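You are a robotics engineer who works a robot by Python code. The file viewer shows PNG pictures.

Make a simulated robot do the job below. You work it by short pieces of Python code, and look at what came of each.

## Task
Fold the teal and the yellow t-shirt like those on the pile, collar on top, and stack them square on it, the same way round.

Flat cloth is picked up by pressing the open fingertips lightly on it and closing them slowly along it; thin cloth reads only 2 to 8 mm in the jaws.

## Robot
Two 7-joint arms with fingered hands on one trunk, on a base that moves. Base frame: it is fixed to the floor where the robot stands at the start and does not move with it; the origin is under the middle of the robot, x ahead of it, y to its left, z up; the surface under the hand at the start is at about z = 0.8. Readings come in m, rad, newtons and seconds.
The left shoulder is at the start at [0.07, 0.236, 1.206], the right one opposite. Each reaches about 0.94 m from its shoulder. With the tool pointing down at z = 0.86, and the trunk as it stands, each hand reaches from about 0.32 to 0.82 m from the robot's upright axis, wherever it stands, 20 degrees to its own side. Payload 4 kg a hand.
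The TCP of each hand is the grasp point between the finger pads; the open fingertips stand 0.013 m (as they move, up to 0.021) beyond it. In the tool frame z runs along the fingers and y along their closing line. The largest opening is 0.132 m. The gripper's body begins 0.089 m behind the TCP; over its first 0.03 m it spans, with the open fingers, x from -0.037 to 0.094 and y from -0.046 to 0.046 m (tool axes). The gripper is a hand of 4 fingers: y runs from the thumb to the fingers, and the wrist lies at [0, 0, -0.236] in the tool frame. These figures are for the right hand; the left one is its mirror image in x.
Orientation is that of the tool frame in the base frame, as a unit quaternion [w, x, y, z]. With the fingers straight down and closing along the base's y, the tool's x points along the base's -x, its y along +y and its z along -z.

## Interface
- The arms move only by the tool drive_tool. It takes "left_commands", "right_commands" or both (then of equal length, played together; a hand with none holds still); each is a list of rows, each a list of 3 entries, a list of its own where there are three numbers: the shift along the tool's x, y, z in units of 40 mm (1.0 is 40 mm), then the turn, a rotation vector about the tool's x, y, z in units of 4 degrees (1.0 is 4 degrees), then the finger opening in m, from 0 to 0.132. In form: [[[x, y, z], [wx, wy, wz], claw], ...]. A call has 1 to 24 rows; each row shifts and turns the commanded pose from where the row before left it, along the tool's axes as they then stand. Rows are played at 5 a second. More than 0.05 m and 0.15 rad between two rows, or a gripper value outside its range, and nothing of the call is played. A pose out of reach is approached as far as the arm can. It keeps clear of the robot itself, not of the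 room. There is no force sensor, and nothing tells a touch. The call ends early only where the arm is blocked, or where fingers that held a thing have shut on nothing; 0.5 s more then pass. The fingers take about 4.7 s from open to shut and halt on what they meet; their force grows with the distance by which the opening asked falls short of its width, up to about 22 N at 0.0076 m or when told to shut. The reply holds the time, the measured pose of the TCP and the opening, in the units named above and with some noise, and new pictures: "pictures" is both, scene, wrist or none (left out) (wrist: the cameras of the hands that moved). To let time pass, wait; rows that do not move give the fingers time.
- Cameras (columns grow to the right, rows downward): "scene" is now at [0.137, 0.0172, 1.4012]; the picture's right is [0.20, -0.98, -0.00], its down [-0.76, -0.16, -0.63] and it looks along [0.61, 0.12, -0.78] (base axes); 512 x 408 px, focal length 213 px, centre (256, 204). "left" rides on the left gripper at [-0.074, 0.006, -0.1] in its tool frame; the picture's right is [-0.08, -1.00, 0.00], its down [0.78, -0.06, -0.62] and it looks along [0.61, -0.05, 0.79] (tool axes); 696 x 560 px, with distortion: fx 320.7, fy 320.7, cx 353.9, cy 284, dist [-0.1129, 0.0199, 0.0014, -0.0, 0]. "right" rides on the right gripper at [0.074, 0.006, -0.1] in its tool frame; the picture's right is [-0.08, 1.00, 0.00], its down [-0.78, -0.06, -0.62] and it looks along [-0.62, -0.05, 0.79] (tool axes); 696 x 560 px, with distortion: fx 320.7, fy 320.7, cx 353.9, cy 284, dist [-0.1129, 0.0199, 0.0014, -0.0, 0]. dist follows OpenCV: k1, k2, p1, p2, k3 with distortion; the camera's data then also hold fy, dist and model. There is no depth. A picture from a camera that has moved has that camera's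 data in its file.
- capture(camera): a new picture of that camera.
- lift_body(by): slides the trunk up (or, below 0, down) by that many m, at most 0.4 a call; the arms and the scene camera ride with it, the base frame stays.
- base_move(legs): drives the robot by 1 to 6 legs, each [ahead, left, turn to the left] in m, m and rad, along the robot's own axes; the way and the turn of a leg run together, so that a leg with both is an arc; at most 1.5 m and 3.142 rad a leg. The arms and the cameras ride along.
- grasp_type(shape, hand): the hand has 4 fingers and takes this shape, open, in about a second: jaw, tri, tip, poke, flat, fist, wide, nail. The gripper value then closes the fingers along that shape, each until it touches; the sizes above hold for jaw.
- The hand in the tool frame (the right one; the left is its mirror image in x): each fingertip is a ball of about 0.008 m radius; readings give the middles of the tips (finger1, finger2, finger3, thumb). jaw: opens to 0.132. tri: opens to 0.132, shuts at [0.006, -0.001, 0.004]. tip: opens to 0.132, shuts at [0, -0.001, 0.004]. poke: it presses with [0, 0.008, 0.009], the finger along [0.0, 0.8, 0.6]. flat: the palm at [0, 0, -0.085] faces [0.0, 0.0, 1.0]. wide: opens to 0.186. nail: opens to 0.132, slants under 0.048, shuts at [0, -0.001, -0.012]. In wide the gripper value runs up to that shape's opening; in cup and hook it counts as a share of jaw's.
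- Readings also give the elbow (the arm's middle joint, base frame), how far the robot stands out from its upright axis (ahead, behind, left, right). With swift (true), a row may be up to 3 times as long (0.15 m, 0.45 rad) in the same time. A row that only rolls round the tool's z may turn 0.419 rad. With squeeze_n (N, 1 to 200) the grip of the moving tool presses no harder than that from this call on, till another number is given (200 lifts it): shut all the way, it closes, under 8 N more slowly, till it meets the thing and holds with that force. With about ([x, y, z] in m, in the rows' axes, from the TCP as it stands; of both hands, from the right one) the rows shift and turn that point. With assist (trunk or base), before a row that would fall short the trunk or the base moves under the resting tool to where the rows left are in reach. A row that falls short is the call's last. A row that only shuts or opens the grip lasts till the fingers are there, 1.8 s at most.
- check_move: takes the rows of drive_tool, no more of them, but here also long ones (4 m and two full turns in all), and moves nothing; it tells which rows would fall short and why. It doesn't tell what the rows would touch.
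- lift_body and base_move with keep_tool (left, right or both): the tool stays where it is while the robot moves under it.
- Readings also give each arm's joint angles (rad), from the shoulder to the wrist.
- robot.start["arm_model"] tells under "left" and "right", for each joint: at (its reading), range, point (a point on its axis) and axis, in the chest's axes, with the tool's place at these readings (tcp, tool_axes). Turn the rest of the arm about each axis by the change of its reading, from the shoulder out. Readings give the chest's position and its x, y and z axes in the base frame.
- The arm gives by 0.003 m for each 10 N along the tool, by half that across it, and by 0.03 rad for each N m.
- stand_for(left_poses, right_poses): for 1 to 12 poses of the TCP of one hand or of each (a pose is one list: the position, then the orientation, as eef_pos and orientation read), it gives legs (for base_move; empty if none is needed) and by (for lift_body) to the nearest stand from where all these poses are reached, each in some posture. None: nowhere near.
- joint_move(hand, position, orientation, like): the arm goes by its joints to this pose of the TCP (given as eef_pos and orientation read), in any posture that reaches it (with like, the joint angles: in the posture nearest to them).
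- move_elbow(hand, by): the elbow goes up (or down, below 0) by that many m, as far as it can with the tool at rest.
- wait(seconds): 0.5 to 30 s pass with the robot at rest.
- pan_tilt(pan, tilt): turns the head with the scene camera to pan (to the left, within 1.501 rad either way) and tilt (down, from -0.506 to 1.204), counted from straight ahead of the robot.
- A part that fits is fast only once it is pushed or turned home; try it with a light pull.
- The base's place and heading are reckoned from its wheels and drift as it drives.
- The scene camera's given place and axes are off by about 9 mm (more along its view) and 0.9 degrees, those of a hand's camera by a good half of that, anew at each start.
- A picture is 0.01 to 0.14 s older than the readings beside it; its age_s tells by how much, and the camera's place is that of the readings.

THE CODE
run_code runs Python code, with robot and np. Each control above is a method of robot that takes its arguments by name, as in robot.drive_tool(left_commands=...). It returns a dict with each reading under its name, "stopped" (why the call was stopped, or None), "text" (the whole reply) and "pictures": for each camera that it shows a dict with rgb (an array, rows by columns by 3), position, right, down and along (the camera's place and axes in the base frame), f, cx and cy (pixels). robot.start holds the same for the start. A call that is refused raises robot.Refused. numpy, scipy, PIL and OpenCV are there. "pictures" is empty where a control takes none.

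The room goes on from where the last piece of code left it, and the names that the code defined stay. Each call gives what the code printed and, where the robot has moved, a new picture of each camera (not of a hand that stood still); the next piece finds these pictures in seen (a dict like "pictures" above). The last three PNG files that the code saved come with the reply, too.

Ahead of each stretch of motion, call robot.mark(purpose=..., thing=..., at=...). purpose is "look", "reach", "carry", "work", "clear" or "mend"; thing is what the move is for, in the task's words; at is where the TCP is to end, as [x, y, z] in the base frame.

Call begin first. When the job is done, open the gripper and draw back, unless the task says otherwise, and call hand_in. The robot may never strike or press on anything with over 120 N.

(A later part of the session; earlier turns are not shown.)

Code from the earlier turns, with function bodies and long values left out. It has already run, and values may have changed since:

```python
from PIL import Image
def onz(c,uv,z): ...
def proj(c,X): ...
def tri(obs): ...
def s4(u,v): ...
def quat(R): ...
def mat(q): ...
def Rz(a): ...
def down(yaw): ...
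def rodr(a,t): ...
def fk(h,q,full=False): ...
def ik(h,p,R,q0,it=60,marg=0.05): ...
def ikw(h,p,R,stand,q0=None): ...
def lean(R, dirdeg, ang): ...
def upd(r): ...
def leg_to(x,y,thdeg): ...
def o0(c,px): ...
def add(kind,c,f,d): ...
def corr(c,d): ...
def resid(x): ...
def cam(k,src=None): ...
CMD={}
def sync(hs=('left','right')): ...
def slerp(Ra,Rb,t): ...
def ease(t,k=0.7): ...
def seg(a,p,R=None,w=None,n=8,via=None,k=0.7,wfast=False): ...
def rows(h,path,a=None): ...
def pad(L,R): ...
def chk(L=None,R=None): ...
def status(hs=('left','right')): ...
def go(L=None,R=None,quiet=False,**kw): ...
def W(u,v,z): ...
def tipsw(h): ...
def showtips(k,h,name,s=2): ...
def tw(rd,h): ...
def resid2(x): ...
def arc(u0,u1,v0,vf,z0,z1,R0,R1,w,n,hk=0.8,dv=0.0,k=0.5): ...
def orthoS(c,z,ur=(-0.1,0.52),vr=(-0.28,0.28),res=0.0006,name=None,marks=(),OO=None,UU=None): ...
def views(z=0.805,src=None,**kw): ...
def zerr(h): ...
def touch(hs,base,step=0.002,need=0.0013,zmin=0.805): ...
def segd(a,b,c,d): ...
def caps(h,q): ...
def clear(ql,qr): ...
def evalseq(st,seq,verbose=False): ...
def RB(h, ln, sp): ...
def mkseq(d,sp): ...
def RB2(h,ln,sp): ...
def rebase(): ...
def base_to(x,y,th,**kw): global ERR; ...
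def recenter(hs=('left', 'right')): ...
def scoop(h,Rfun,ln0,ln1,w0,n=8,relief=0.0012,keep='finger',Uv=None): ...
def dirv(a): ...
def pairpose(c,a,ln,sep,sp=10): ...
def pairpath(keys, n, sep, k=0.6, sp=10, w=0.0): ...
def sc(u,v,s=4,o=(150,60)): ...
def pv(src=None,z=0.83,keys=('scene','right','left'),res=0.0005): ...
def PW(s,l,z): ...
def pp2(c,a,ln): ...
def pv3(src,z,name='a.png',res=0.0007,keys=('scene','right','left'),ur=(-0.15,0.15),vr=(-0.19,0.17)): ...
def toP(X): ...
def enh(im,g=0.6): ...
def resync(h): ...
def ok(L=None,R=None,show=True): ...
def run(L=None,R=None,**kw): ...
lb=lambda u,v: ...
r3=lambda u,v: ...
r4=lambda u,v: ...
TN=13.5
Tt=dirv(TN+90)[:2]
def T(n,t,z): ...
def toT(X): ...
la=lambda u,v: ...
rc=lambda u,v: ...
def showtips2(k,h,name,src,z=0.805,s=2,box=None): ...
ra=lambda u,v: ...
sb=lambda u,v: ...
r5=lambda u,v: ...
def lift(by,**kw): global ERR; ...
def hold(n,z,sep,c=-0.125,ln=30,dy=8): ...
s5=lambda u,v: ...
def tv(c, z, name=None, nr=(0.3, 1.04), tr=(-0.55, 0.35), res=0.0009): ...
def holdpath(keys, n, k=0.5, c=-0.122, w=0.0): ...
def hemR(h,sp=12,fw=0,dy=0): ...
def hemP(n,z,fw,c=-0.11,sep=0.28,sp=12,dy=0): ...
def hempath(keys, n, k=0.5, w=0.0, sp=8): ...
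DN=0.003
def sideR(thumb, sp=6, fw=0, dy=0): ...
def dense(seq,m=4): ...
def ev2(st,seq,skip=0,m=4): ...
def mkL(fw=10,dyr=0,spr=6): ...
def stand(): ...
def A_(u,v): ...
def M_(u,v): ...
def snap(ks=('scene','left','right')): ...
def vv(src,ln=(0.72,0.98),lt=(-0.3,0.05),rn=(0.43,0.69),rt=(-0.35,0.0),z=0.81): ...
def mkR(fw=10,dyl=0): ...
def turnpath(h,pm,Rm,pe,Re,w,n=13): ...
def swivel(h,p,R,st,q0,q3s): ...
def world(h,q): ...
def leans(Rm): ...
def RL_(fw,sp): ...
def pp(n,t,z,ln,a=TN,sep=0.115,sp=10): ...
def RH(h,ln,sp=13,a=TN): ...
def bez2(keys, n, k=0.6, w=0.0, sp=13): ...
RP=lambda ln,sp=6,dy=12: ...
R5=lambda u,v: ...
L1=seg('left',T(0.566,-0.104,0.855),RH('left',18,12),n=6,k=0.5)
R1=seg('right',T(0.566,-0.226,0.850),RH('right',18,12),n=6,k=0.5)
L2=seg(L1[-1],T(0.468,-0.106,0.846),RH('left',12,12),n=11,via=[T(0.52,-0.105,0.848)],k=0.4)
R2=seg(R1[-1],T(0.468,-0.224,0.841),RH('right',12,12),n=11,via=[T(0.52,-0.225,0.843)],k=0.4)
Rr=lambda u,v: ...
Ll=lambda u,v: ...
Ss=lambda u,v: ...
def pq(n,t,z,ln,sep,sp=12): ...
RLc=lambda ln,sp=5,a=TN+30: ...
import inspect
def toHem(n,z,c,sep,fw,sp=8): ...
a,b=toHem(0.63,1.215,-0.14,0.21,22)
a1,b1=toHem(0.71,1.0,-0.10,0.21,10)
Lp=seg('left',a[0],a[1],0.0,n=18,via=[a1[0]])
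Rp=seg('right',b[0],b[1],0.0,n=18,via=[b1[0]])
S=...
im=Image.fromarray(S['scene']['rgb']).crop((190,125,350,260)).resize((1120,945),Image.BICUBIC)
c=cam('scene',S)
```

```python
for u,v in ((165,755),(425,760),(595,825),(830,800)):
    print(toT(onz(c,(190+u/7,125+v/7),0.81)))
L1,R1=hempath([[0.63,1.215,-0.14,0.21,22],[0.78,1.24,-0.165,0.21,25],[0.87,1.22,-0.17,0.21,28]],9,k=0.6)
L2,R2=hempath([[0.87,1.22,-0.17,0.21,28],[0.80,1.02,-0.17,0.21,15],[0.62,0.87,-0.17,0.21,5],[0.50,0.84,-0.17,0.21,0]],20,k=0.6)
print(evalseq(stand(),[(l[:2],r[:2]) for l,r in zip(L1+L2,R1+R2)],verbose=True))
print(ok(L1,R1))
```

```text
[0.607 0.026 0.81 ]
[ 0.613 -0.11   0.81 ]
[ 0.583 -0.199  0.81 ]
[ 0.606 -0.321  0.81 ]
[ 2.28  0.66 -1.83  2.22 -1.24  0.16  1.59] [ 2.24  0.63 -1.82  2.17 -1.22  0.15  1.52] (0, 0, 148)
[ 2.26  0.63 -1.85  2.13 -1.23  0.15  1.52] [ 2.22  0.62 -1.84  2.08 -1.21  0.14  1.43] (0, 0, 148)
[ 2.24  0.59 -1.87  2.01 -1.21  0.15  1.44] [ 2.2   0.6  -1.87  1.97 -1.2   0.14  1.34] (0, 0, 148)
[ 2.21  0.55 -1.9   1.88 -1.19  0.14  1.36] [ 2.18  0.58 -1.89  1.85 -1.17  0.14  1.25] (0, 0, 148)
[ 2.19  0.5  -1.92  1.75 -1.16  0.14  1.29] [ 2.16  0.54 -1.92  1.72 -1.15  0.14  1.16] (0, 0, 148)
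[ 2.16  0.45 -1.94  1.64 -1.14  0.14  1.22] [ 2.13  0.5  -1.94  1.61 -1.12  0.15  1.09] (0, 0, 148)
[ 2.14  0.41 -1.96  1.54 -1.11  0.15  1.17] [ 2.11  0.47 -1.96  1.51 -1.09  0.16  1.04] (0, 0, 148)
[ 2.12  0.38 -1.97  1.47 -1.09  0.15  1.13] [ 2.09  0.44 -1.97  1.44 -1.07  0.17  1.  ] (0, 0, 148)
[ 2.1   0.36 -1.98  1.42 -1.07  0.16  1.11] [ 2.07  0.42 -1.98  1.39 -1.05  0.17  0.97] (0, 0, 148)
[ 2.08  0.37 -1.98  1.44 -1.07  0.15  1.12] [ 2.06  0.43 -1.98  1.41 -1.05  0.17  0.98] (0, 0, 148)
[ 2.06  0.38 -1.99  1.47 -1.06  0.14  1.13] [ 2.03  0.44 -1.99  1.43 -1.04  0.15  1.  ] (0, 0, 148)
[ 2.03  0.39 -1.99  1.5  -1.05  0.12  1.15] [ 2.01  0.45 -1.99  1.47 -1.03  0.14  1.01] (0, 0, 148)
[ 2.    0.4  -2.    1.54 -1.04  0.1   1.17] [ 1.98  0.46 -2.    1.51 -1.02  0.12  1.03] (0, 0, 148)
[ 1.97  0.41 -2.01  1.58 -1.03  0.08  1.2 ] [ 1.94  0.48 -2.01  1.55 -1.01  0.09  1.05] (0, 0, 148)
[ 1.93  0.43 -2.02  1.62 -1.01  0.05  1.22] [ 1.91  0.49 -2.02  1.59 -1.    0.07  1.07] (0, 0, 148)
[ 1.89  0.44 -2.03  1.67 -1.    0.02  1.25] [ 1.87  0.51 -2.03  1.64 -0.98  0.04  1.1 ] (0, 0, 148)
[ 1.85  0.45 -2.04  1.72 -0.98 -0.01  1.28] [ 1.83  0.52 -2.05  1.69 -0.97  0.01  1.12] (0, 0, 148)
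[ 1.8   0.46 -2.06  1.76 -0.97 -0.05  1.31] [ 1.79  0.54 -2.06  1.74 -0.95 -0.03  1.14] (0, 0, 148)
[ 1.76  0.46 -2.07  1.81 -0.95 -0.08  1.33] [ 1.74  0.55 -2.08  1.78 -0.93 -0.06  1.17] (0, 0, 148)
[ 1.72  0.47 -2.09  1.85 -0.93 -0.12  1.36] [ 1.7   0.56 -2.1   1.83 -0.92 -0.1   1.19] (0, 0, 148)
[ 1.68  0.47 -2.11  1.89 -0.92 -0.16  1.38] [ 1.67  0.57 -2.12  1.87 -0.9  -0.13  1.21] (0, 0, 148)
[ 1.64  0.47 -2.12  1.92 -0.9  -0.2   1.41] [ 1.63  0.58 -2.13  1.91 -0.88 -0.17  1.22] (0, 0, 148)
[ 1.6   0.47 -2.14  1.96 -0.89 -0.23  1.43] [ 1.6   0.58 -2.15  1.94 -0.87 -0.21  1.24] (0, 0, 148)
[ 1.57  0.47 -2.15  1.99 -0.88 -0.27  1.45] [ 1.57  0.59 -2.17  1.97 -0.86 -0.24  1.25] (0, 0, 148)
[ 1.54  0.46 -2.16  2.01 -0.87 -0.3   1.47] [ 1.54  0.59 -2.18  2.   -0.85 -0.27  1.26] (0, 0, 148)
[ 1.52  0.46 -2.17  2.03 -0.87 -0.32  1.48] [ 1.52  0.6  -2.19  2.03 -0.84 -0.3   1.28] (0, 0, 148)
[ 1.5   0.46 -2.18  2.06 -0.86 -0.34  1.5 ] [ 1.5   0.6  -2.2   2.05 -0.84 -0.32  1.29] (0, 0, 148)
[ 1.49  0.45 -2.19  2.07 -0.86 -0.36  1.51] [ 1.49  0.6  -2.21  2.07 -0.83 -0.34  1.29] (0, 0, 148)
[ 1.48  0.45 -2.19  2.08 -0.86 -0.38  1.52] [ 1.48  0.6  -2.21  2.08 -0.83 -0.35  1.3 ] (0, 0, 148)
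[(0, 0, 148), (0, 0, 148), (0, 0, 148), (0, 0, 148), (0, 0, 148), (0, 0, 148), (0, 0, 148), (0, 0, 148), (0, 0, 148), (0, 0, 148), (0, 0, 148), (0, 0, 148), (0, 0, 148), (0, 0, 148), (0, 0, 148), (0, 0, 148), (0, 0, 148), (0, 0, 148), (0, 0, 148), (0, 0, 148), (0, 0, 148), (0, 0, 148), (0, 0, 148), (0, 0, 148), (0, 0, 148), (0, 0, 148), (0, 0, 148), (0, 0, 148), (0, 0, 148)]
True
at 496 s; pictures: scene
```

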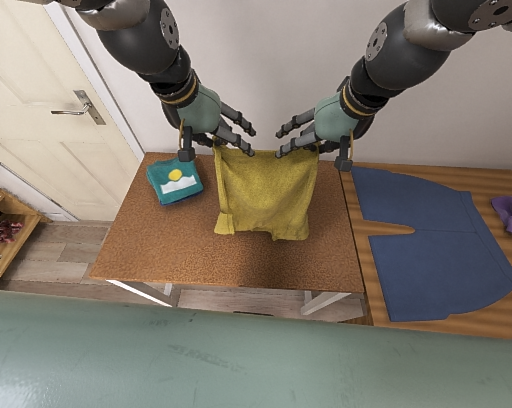

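```python
robot.mark(purpose='mend',thing='yellow t-shirt',at=L2[-1][0].tolist())
L1,R1=hempath([[0.63,1.215,-0.14,0.21,22],[0.78,1.24,-0.165,0.21,25],[0.87,1.225,-0.17,0.21,28]],10,k=0.8)
run(L1,R1)
L2,R2=hempath([[0.87,1.225,-0.17,0.21,28],[0.82,1.03,-0.17,0.21,15],[0.63,0.87,-0.17,0.21,5],[0.50,0.84,-0.17,0.21,0]],22,k=0.6)
run(L2,R2); status()
S=snap(); vv(S,ln=(0.45,0.75),lt=(-0.25,0.05),rn=(0.45,0.75),rt=(-0.42,-0.12))
```

```text
left p [0.8584, 0.1391, 1.2287] err mm [ 0.2 -0.1  0.7] rot [ 0.1  0.1 -0.2] w 0.0072 q [ 2.11  0.36 -1.96  1.43 -1.09  0.16  1.1 ]
    tips [[-0.0227, 0.0785, 0.0029], [0.0002, 0.0056, 0.0028], [0.0232, 0.077, 0.0037], [-0.0002, -0.0122, 0.0028]]
right p [0.9137, -0.0647, 1.2223] err mm [ 0.6 -1.1  0.3] rot [-0.1 -0.2  0.1] w 0.0091 q [ 2.09  0.45 -1.96  1.42 -1.08  0.16  0.97]
    tips [[0.0226, 0.0783, 0.003], [0.0001, 0.0038, 0.0023], [-0.0231, 0.0783, 0.004], [0.0001, -0.0124, 0.0028]]
left p [0.4987, 0.0531, 0.8431] err mm [0.3 0.3 0.1] rot [-0.1  0.   0.1] w 0.0072 q [ 1.49  0.44 -2.2   2.09 -0.86 -0.38  1.52]
    tips [[-0.0227, 0.0785, 0.0029], [0.0002, 0.0056, 0.0028], [0.0232, 0.077, 0.0037], [-0.0002, -0.0122, 0.0028]]
right p [0.5537, -0.1505, 0.8374] err mm [ 0.4 -0.5  0.4] rot [ 0.1 -0.  -0.1] w 0.0091 q [ 1.44  0.64 -2.15  2.09 -0.88 -0.38  1.29]
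    tips [[0.0226, 0.0783, 0.003], [0.0001, 0.0038, 0.0023], [-0.0231, 0.0783, 0.004], [0.0001, -0.0124, 0.0028]]
left p [0.4987, 0.0531, 0.8431] err mm [0.3 0.3 0.1] rot [-0.1  0.   0.1] w 0.0072 q [ 1.49  0.44 -2.2   2.09 -0.86 -0.38  1.52]
    tips [[-0.0227, 0.0785, 0.0029], [0.0002, 0.0056, 0.0028], [0.0232, 0.077, 0.0037], [-0.0002, -0.0122, 0.0028]]
right p [0.5537, -0.1505, 0.8374] err mm [ 0.4 -0.5  0.4] rot [ 0.1 -0.  -0.1] w 0.0091 q [ 1.44  0.64 -2.15  2.09 -0.88 -0.38  1.29]
    tips [[0.0226, 0.0783, 0.003], [0.0001, 0.0038, 0.0023], [-0.0231, 0.0783, 0.004], [0.0001, -0.0124, 0.0028]]
at 505 s; pictures: scene, right, left, b.png, a.png
```

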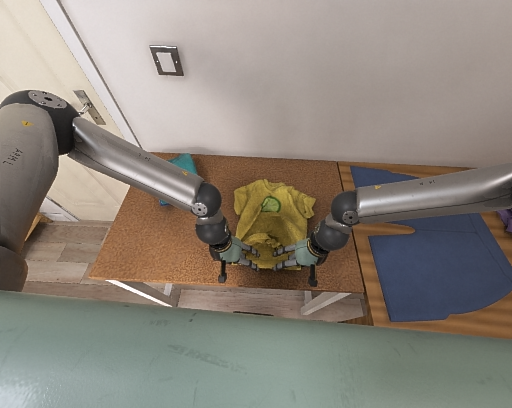

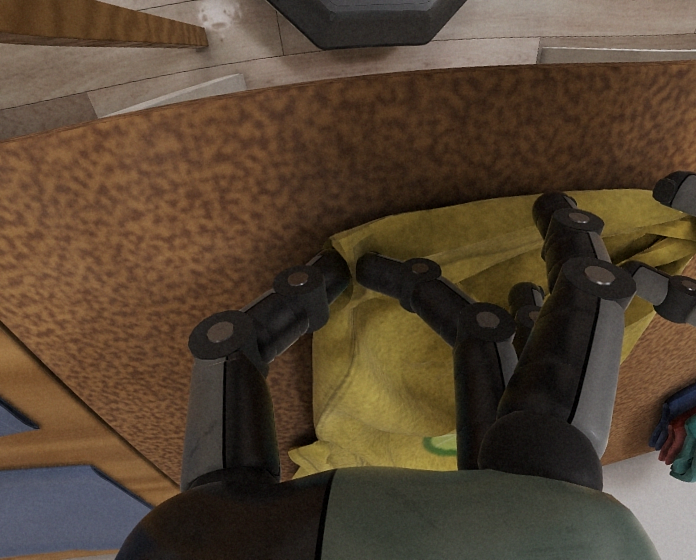

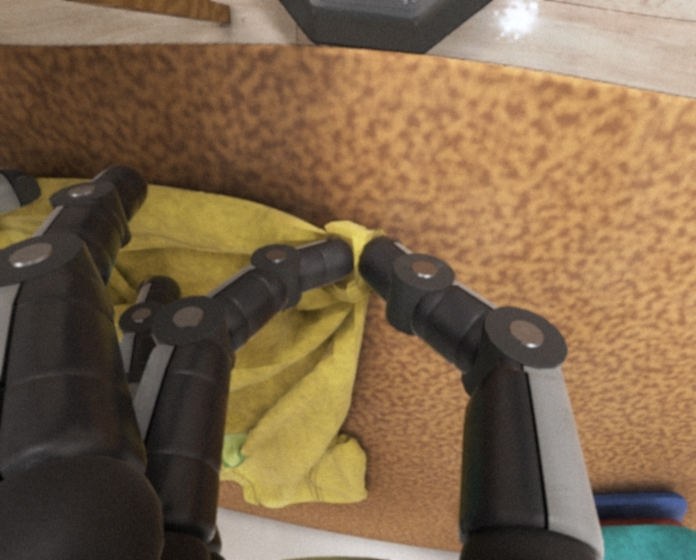

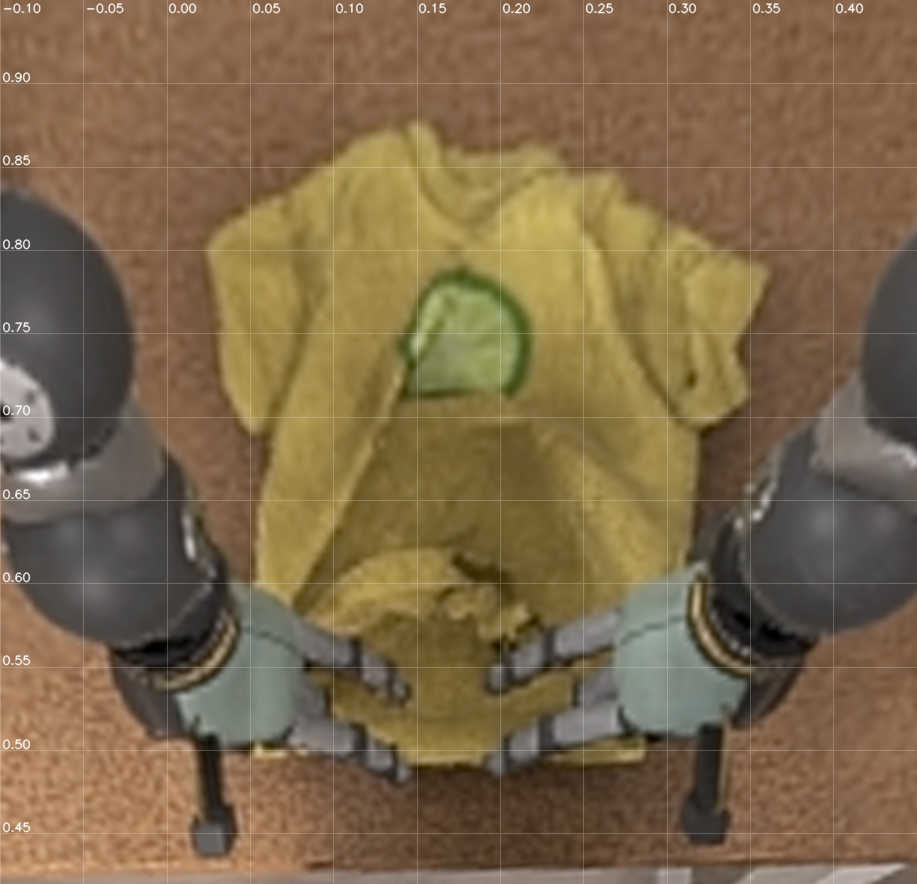

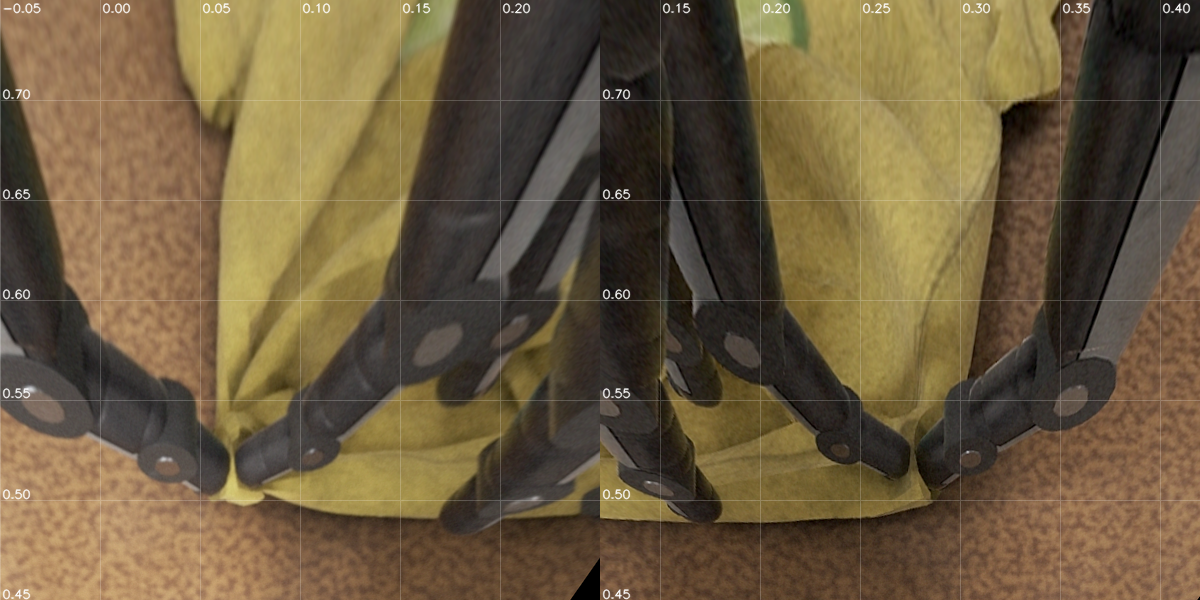

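```python
def big(k,box,sc=3,fn='c.png',src=None,rot=True):
    src=S if src is None else src
    a=src[k]['rgb']; a=np.rot90(a,2) if rot else a
    im=Image.fromarray(np.ascontiguousarray(a)).crop(box); arr=np.array(im).astype(float)
    lo,hi=np.percentile(arr,1),np.percentile(arr,99.5); arr=np.clip((arr-lo)/(hi-lo),0,1)**0.8*255
    Image.fromarray(arr.astype(np.uint8)).resize((int(im.width*sc),int(im.height*sc)),Image.BICUBIC).save(fn)
big('right',(0,60,440,400),2.6,'a.png'); big('left',(280,40,696,400),2.6,'b.png'); big('scene',(215,165,335,285),8,'c.png',rot=False)
```

```text
at 505 s; pictures: a.png, b.png, c.png
```

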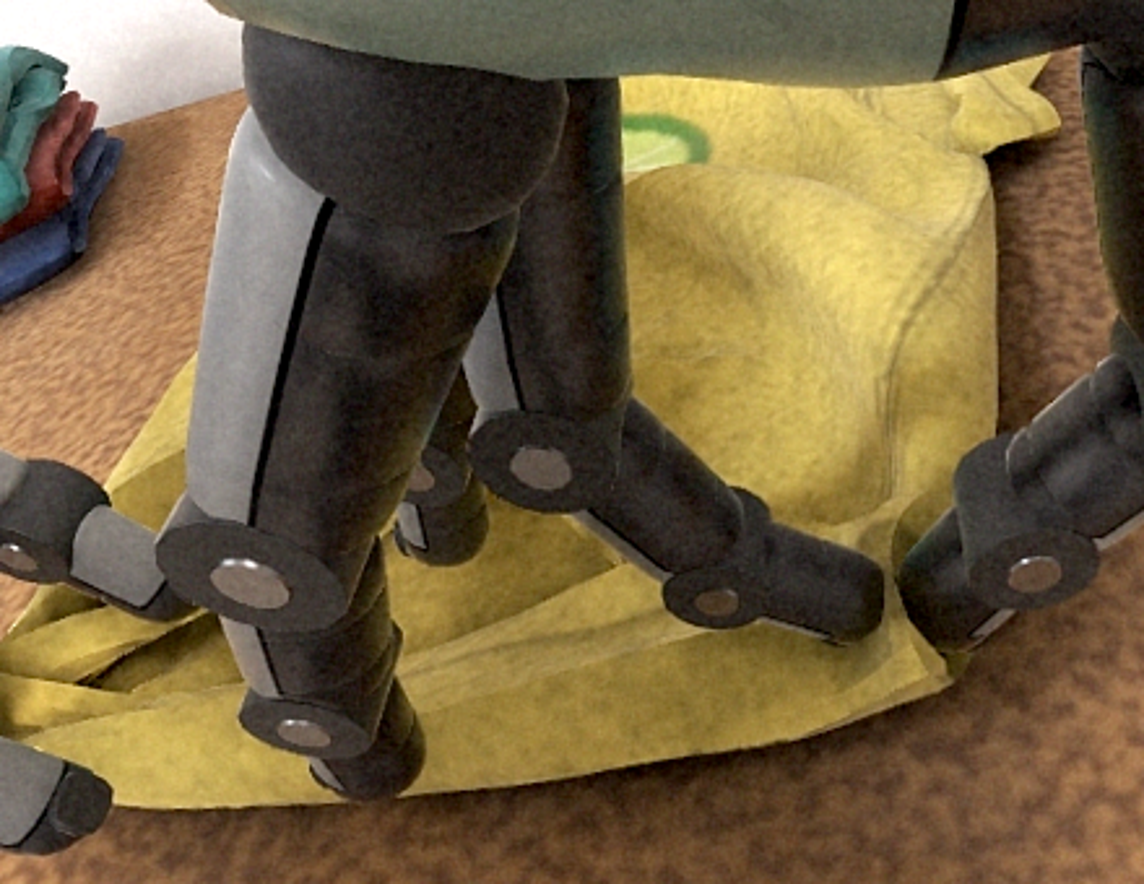

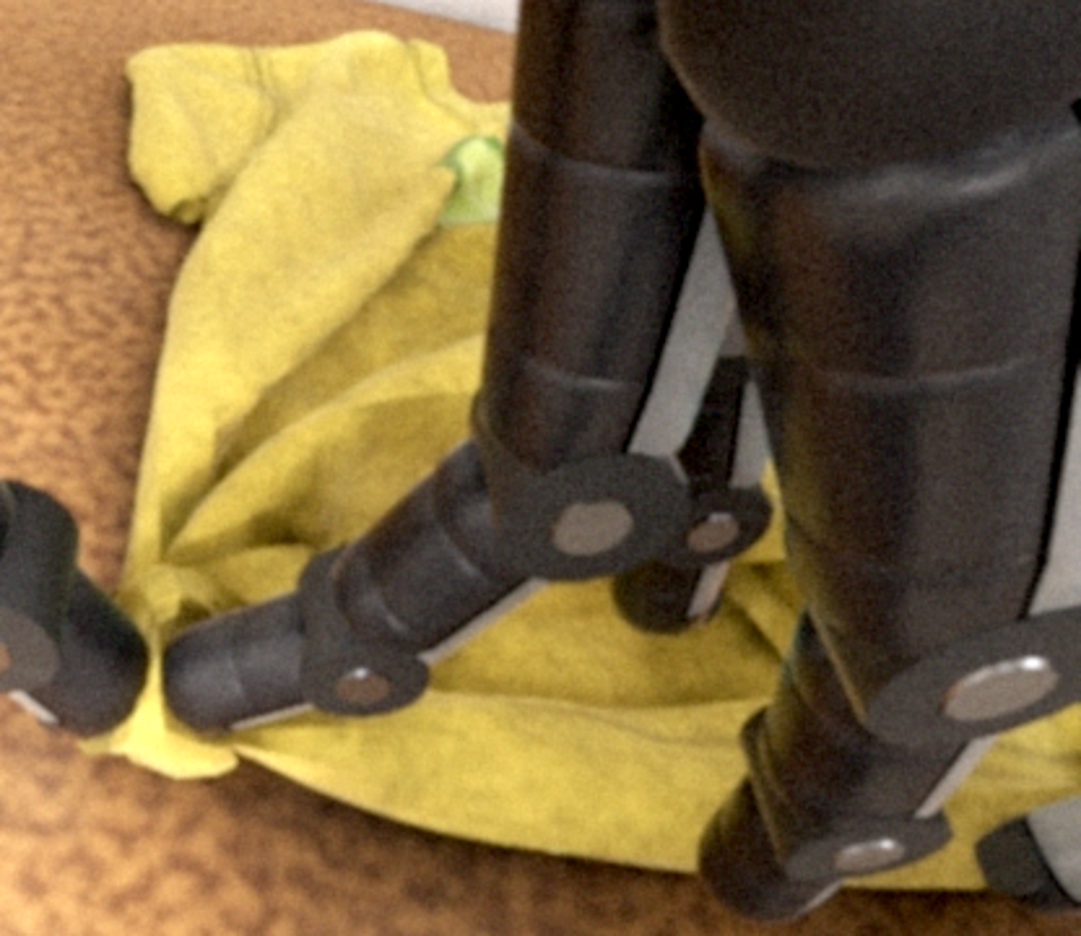

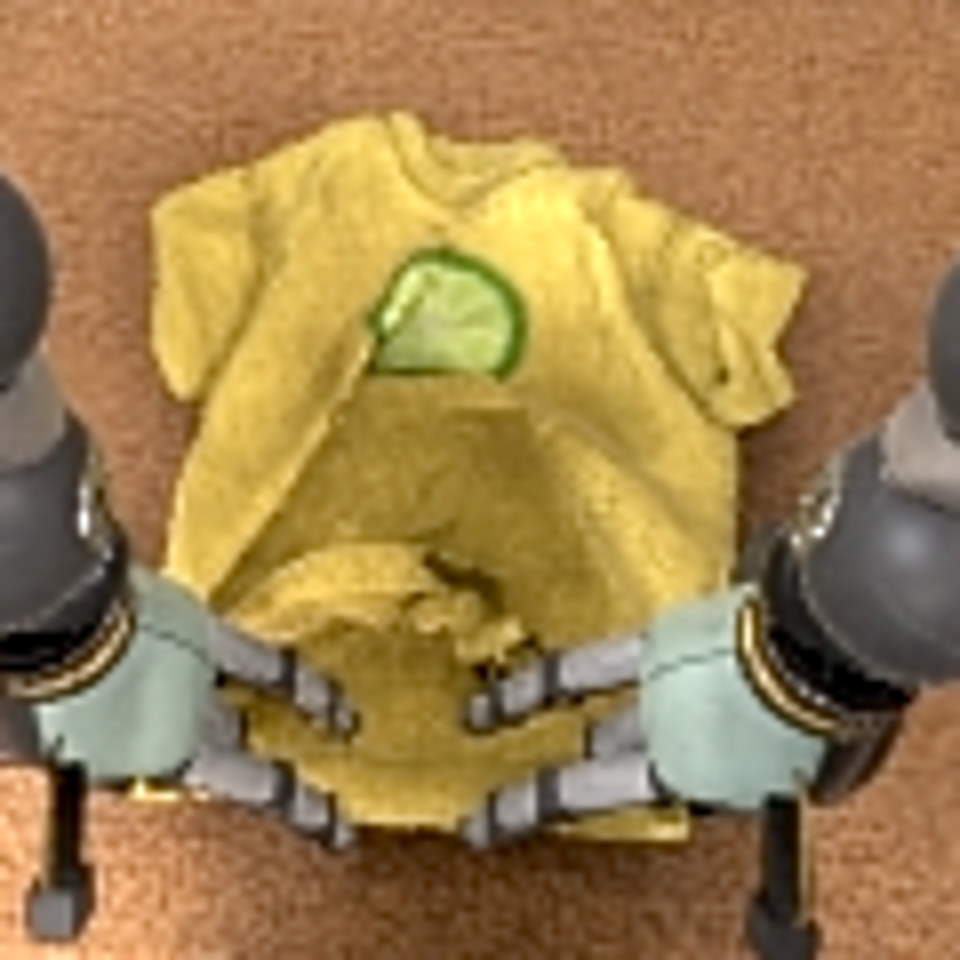

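```python
p0=CMD['right'][0]; R0=CMD['right'][1]
A=seg('right',p0+[0,0,-0.004]-0.008*np.r_[Tt,0],None,0.0,n=2)
B=seg(A[-1],None,None,0.035,n=3,wfast=True)
C=seg(B[-1],T(0.515,-0.315,0.90),sideR(-1,8,0),0.055,n=7,via=[B[-1][0]+[0,0,0.05]])
robot.mark(purpose='mend',thing='yellow t-shirt',at=C[-1][0].tolist())
r=run(None,A+B+C); print(r['stopped']); status(('right',))
S=snap(); vv(S,ln=(0.45,0.75),lt=(-0.25,0.05),rn=(0.45,0.75),rt=(-0.42,-0.12))
```

```text
right p [0.5747, -0.1862, 0.9001] err mm [ 0.4 -0.1  0.1] rot [-0.  -0.  -0.1] w 0.0536 q [ 1.6   0.8  -2.12  2.21 -0.98 -0.26  1.28]
    tips [[0.023, 0.1018, -0.0102], [-0.0001, 0.0355, 0.0046], [-0.0223, 0.1033, -0.0122], [0.0005, -0.0363, 0.0047]]
None
right p [0.5747, -0.1862, 0.9001] err mm [ 0.4 -0.1  0.1] rot [-0.  -0.  -0.1] w 0.0536 q [ 1.6   0.8  -2.12  2.21 -0.98 -0.26  1.28]
    tips [[0.023, 0.1018, -0.0102], [-0.0001, 0.0355, 0.0046], [-0.0223, 0.1033, -0.0122], [0.0005, -0.0363, 0.0047]]
at 508 s; pictures: scene, right, b.png, a.png
```

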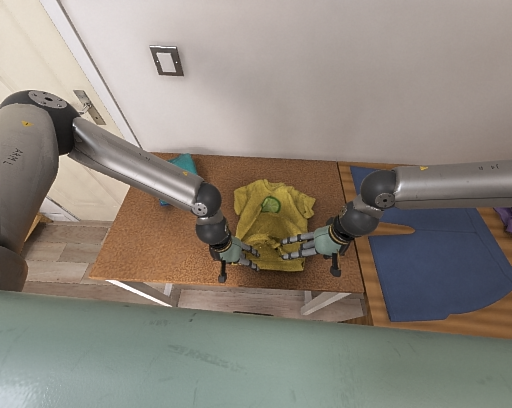

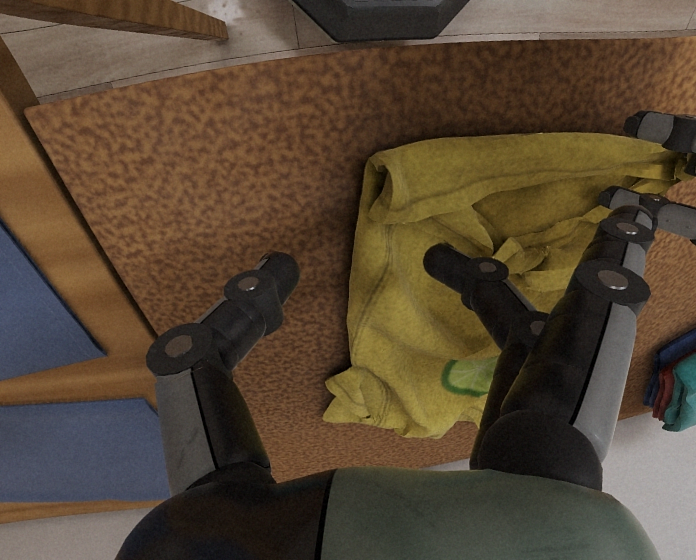

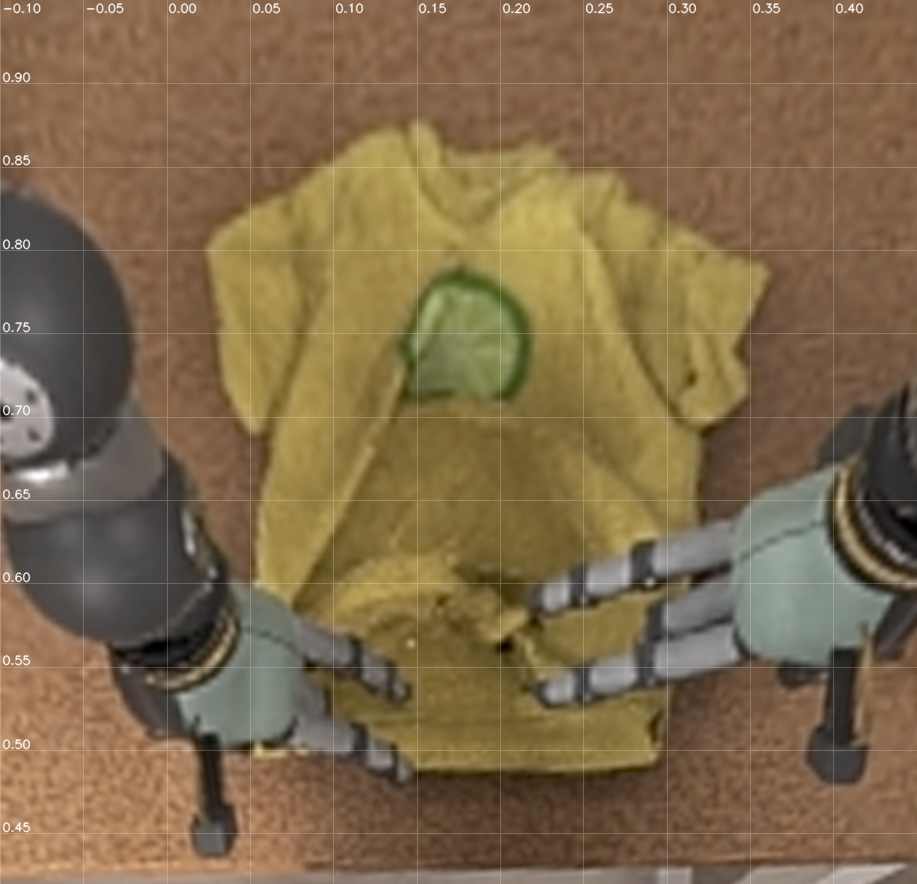

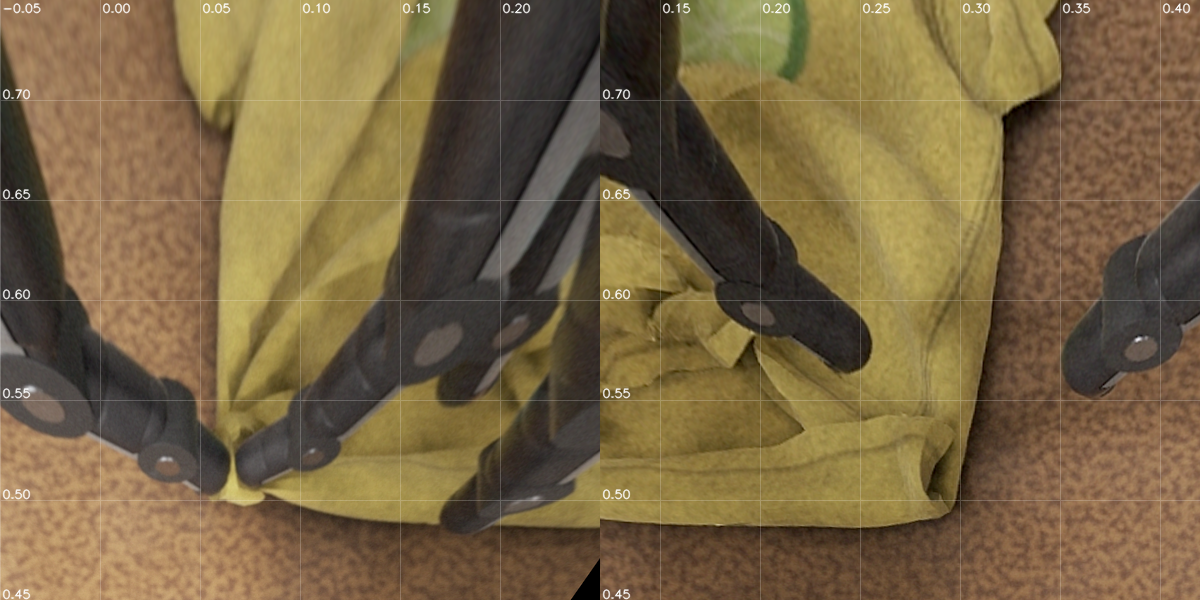

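```python
big('right',(0,200,400,470),3.0,'a.png')
```

```text
at 508 s; pictures: a.png
```

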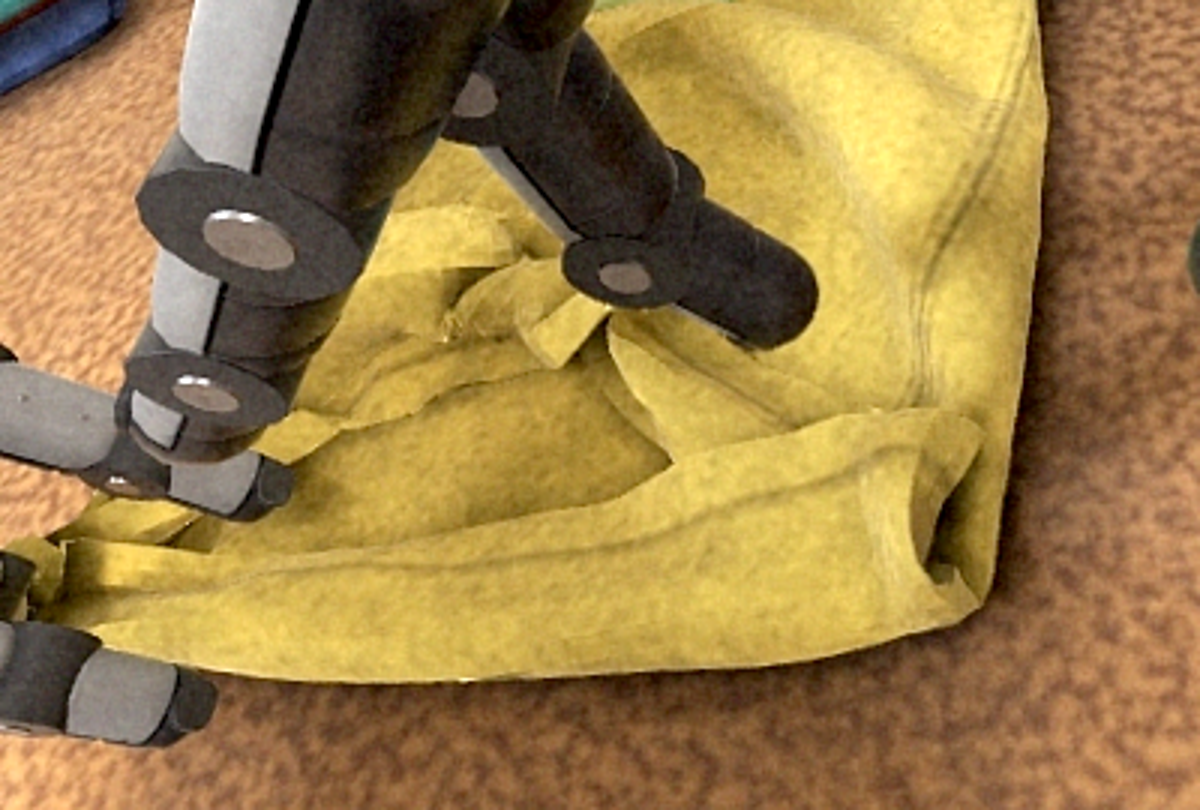

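```python
def SH(h,ln,sp=8,dy=0):
    s_=1 if h=='left' else -1
    return RH(h,ln,sp,TN+s_*dy)
pL=T(0.83,-0.075,0.895); pR=T(0.82,-0.29,0.89)
A=seg('left',CMD['left'][0]+[0,0,-0.004],None,0.0,n=1)
B=seg(A[-1],None,None,0.035,n=3,wfast=True)
C=seg(B[-1],pL,SH('left',8,8,15),0.06,n=17,via=[B[-1][0]+[0,0,0.12],pL+[0,0,0.05]])
Lp=A+B+C
Rp=seg('right',pR,SH('right',8,8,15),0.06,n=21,via=[CMD['right'][0]+[0,0,0.04],pR+[0,0,0.05]])
print(evalseq(stand(),[(l[:2],r[:2]) for l,r in zip(Lp,Rp)],verbose=False), ok(Lp,Rp))
def shpath(keys,n,k=0.6,w=0.0,sp=8):
    # rows [n,z,c,sep,ln,dy]
    Lp,Rp=[],[]
    for i in range(1,n+1):
        t=ease(i/n,k); pts=[np.array(q,float) for q in keys]
        while len(pts)>1: pts=[(1-t)*x+t*y for x,y in zip(pts[:-1],pts[1:])]
        q=pts[0]
        Lp.append((T(q[0]-DN,q[2]+q[3]/2,q[1]+0.003),SH('left',q[4],sp,q[5]),w)); Rp.append((T(q[0]+DN,q[2]-q[3]/2,q[1]-0.003),SH('right',q[4],sp,q[5]),w))
    return Lp,Rp
L1,R1=shpath([[0.82,0.82,-0.18,0.215,8,15],[0.74,1.0,-0.18,0.25,-5,8],[0.80,1.24,-0.17,0.27,-25,0]],10)
L2,R2=shpath([[0.80,1.24,-0.17,0.27,-25,0],[0.92,1.2,-0.17,0.27,-25,0],[0.8,1.0,-0.17,0.27,-15,0],[0.6,0.86,-0.17,0.27,0,0],[0.47,0.83,-0.17,0.27,8,0]],14)
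print(evalseq(stand(),[(l[:2],r[:2]) for l,r in zip(Lp+L1+L2,Rp+R1+R2)],verbose=True)[-1])
```

```text
[(0, 0, 195), (0, 0, 195), (0, 0, 196), (0, 0, 197), (0, 0, 198), (0, 0, 198), (0, 0, 198), (0, 0, 197), (0, 0, 196), (0, 0, 193), (0, 0, 188), (0, 0, 183), (0, 0, 177), (0, 0, 171), (0, 0, 167), (0, 0, 164), (0, 0, 162), (0, 0, 161), (0, 0, 157), (0, 0, 154), (0, 0, 152)] True
[ 1.47  0.45 -2.2   2.07 -0.85 -0.38  1.51] [ 1.6   0.79 -2.12  2.2  -0.98 -0.25  1.25] (0, 0, 195)
[ 1.47  0.45 -2.2   2.07 -0.85 -0.38  1.51] [ 1.6   0.79 -2.12  2.2  -0.98 -0.23  1.21] (0, 0, 195)
[ 1.47  0.45 -2.2   2.07 -0.85 -0.38  1.51] [ 1.62  0.79 -2.12  2.19 -0.98 -0.22  1.17] (0, 0, 196)
[ 1.47  0.45 -2.2   2.07 -0.85 -0.38  1.51] [ 1.63  0.79 -2.12  2.18 -0.98 -0.19  1.11] (0, 0, 197)
[ 1.49  0.45 -2.2   2.09 -0.85 -0.37  1.49] [ 1.64  0.78 -2.11  2.15 -0.98 -0.15  1.03] (0, 0, 198)
[ 1.53  0.46 -2.19  2.11 -0.86 -0.34  1.46] [ 1.66  0.76 -2.11  2.1  -0.98 -0.11  0.95] (0, 0, 198)
[ 1.57  0.47 -2.18  2.12 -0.87 -0.3   1.41] [ 1.67  0.74 -2.1   2.04 -0.98 -0.06  0.85] (0, 0, 198)
[ 1.61  0.48 -2.17  2.11 -0.88 -0.24  1.33] [ 1.68  0.7  -2.1   1.96 -0.97 -0.    0.74] (0, 0, 197)
[ 1.65  0.48 -2.16  2.08 -0.88 -0.17  1.22] [ 1.68  0.66 -2.1   1.86 -0.97  0.06  0.62] (0, 0, 196)
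[ 1.69  0.48 -2.16  2.01 -0.88 -0.08  1.08] [ 1.69  0.61 -2.1   1.75 -0.96  0.13  0.49] (0, 0, 193)
[ 1.71  0.46 -2.16  1.91 -0.88  0.02  0.93] [ 1.69  0.55 -2.12  1.62 -0.95  0.2   0.37] (0, 0, 188)
[ 1.73  0.43 -2.17  1.78 -0.87  0.12  0.76] [ 1.68  0.48 -2.14  1.49 -0.95  0.28  0.24] (0, 0, 183)
[ 1.73  0.37 -2.18  1.62 -0.86  0.22  0.59] [ 1.67  0.41 -2.16  1.35 -0.94  0.36  0.12] (0, 0, 177)
[ 1.73  0.31 -2.22  1.45 -0.84  0.33  0.43] [ 1.65  0.33 -2.2   1.2  -0.92  0.44  0.  ] (0, 0, 171)
[ 1.71  0.23 -2.26  1.27 -0.82  0.44  0.27] [ 1.64  0.26 -2.24  1.07 -0.91  0.52 -0.1 ] (0, 0, 167)
[ 1.68  0.15 -2.31  1.1  -0.8   0.55  0.14] [ 1.61  0.2  -2.29  0.95 -0.89  0.6  -0.19] (0, 0, 164)
[ 1.64  0.08 -2.38  0.94 -0.78  0.66  0.03] [ 1.59  0.14 -2.34  0.84 -0.87  0.68 -0.26] (0, 0, 162)
[ 1.61  0.02 -2.44  0.81 -0.74  0.75 -0.05] [ 1.57  0.1  -2.39  0.76 -0.85  0.74 -0.32] (0, 0, 161)
[ 1.58 -0.03 -2.5   0.72 -0.71  0.81 -0.1 ] [ 1.55  0.07 -2.42  0.71 -0.82  0.78 -0.35] (0, 0, 157)
[ 1.55 -0.05 -2.52  0.66 -0.71  0.85 -0.16] [ 1.54  0.05 -2.45  0.68 -0.81  0.8  -0.38] (0, 0, 154)
[ 1.53 -0.06 -2.52  0.62 -0.73  0.86 -0.21] [ 1.53  0.05 -2.46  0.67 -0.79  0.81 -0.39] (0, 0, 152)
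[ 1.47 -0.01 -2.45  0.71 -0.71  0.69 -0.23] [ 1.42  0.02 -2.48  0.59 -0.72  0.77 -0.39] (0, 0, 160)
[ 1.58  0.1  -2.36  0.97 -0.75  0.53 -0.23] [ 1.54  0.16 -2.34  0.88 -0.81  0.56 -0.43] (0, 0, 165)
[ 1.69  0.19 -2.31  1.2  -0.78  0.41 -0.2 ] [ 1.66  0.27 -2.28  1.14 -0.84  0.42 -0.4 ] (0, 0, 170)
[ 1.81  0.26 -2.28  1.39 -0.81  0.33 -0.18] [ 1.77  0.36 -2.24  1.34 -0.87  0.33 -0.38] (0, 0, 175)
[ 1.94  0.32 -2.26  1.54 -0.85  0.27 -0.16] [ 1.89  0.42 -2.22  1.5  -0.9   0.27 -0.36] (0, 0, 181)
[ 2.05  0.37 -2.24  1.65 -0.88  0.25 -0.16] [ 2.    0.48 -2.2   1.6  -0.93  0.24 -0.36] (0, 0, 187)
[ 2.16  0.4  -2.22  1.71 -0.91  0.25 -0.18] [ 2.11  0.51 -2.18  1.67 -0.96  0.24 -0.37] (0, 0, 193)
[ 2.25  0.43 -2.2   1.73 -0.93  0.26 -0.21] [ 2.19  0.53 -2.16  1.69 -0.98  0.25 -0.4 ] (0, 0, 199)
[ 2.32  0.44 -2.19  1.73 -0.94  0.27 -0.25] [ 2.25  0.54 -2.14  1.69 -0.99  0.26 -0.43] (0, 0, 204)
[ 2.36  0.45 -2.18  1.72 -0.95  0.29 -0.28] [ 2.29  0.54 -2.13  1.67 -1.    0.27 -0.46] (0, 0, 208)
[ 2.33  0.43 -2.2   1.66 -0.93  0.29 -0.31] [ 2.26  0.51 -2.14  1.61 -0.98  0.28 -0.48] (0, 0, 208)
[ 2.28  0.4  -2.21  1.6  -0.91  0.29 -0.34] [ 2.22  0.48 -2.16  1.54 -0.96  0.28 -0.51] (0, 0, 208)
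[ 2.23  0.39 -2.23  1.55 -0.89  0.29 -0.35] [ 2.17  0.46 -2.17  1.5  -0.93  0.28 -0.53] (0, 0, 208)
[ 2.18  0.38 -2.24  1.55 -0.86  0.27 -0.35] [ 2.11  0.45 -2.19  1.49 -0.91  0.26 -0.53] (0, 0, 208)
[ 2.12  0.39 -2.26  1.58 -0.84  0.23 -0.34] [ 2.06  0.46 -2.2   1.52 -0.88  0.23 -0.51] (0, 0, 208)
[ 2.06  0.4  -2.27  1.64 -0.81  0.18 -0.3 ] [ 2.    0.49 -2.22  1.59 -0.86  0.18 -0.48] (0, 0, 208)
[ 1.99  0.42 -2.29  1.73 -0.79  0.12 -0.26] [ 1.93  0.51 -2.24  1.67 -0.84  0.13 -0.45] (0, 0, 208)
[ 1.92  0.44 -2.31  1.81 -0.77  0.06 -0.22] [ 1.86  0.54 -2.26  1.76 -0.81  0.07 -0.41] (0, 0, 208)
[ 1.84  0.44 -2.33  1.88 -0.74 -0.01 -0.18] [ 1.79  0.56 -2.29  1.84 -0.79  0.01 -0.38] (0, 0, 208)
[ 1.77  0.45 -2.35  1.95 -0.72 -0.06 -0.15] [ 1.73  0.57 -2.31  1.91 -0.77 -0.04 -0.35] (0, 0, 208)
[ 1.7   0.44 -2.37  2.   -0.7  -0.11 -0.12] [ 1.67  0.58 -2.34  1.96 -0.75 -0.09 -0.33] (0, 0, 208)
[ 1.65  0.44 -2.39  2.04 -0.69 -0.16 -0.1 ] [ 1.62  0.59 -2.36  2.   -0.73 -0.13 -0.31] (0, 0, 208)
[ 1.61  0.43 -2.4   2.07 -0.68 -0.19 -0.08] [ 1.58  0.59 -2.38  2.04 -0.72 -0.16 -0.3 ] (0, 0, 208)
[ 1.59  0.43 -2.4   2.09 -0.67 -0.21 -0.07] [ 1.56  0.6  -2.39  2.06 -0.72 -0.18 -0.29] (0, 0, 208)
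(0, 0, 208)
at 508 s; pictures: scene
```

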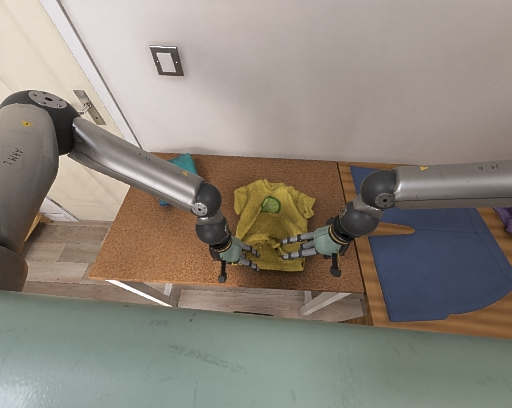

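```python
pL=T(0.825,-0.075,0.965); pR=T(0.815,-0.29,0.96)
A=seg('left',CMD['left'][0]+[0,0,-0.004],None,0.0,n=1)
B=seg(A[-1],None,None,0.035,n=3,wfast=True)
C=seg(B[-1],pL,SH('left',6,8,15),0.06,n=17,via=[B[-1][0]+[0,0,0.14]])
Lp=A+B+C
Rp=seg('right',pR,SH('right',6,8,15),0.06,n=21,via=[CMD['right'][0]+[0,0,0.06]])
robot.mark(purpose='reach',thing='yellow t-shirt shoulders',at=T(0.825,-0.075,0.82).tolist())
r=run(Lp,Rp); print(r['stopped'])
if r['stopped'] is None:
    lift(-0.07); status()
S=snap(); vv(S,ln=(0.70,0.95),lt=(-0.22,0.05),rn=(0.70,0.95),rt=(-0.42,-0.15))
```

```text
left p [0.8205, 0.1197, 0.9653] err mm [0.8 0.  0.3] rot [-0.  -0.1 -0.2] w 0.0597 q [ 1.68  0.06 -2.25  0.86 -0.99  0.65 -0.34]
    tips [[-0.0228, 0.1021, -0.0118], [-0.0004, 0.0374, 0.0055], [0.0228, 0.1018, -0.0112], [0.0003, -0.0384, 0.0028]]
right p [0.8611, -0.0922, 0.9598] err mm [ 0.9 -0.5 -0.2] rot [ 0. -0. -0.] w 0.0597 q [ 1.7   0.2  -2.27  0.96 -0.96  0.63 -0.43]
    tips [[0.0226, 0.1009, -0.0112], [0.0009, 0.0378, 0.0041], [-0.0223, 0.1033, -0.0122], [-0.0003, -0.0406, 0.0031]]
None
[0.1854, -0.0956, 1.2777]
left p [0.8201, 0.1202, 0.8963] err mm [0.8 0.  0.3] rot [0. 0. 0.] w 0.0597 q [ 1.68  0.07 -2.24  0.86 -1.    0.64 -0.35]
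    tips [[-0.0228, 0.1021, -0.0118], [-0.0004, 0.0374, 0.0055], [0.0228, 0.1018, -0.0112], [0.0003, -0.0384, 0.0028]]
right p [0.8609, -0.0919, 0.8912] err mm [ 0.9 -0.5 -0.2] rot [0. 0. 0.] w 0.0597 q [ 1.69  0.2  -2.23  0.95 -1.    0.61 -0.46]
    tips [[0.0226, 0.1009, -0.0112], [0.0009, 0.0378, 0.0041], [-0.0223, 0.1033, -0.0122], [-0.0003, -0.0406, 0.0031]]
at 515 s; pictures: scene, right, left, b.png, a.png
```

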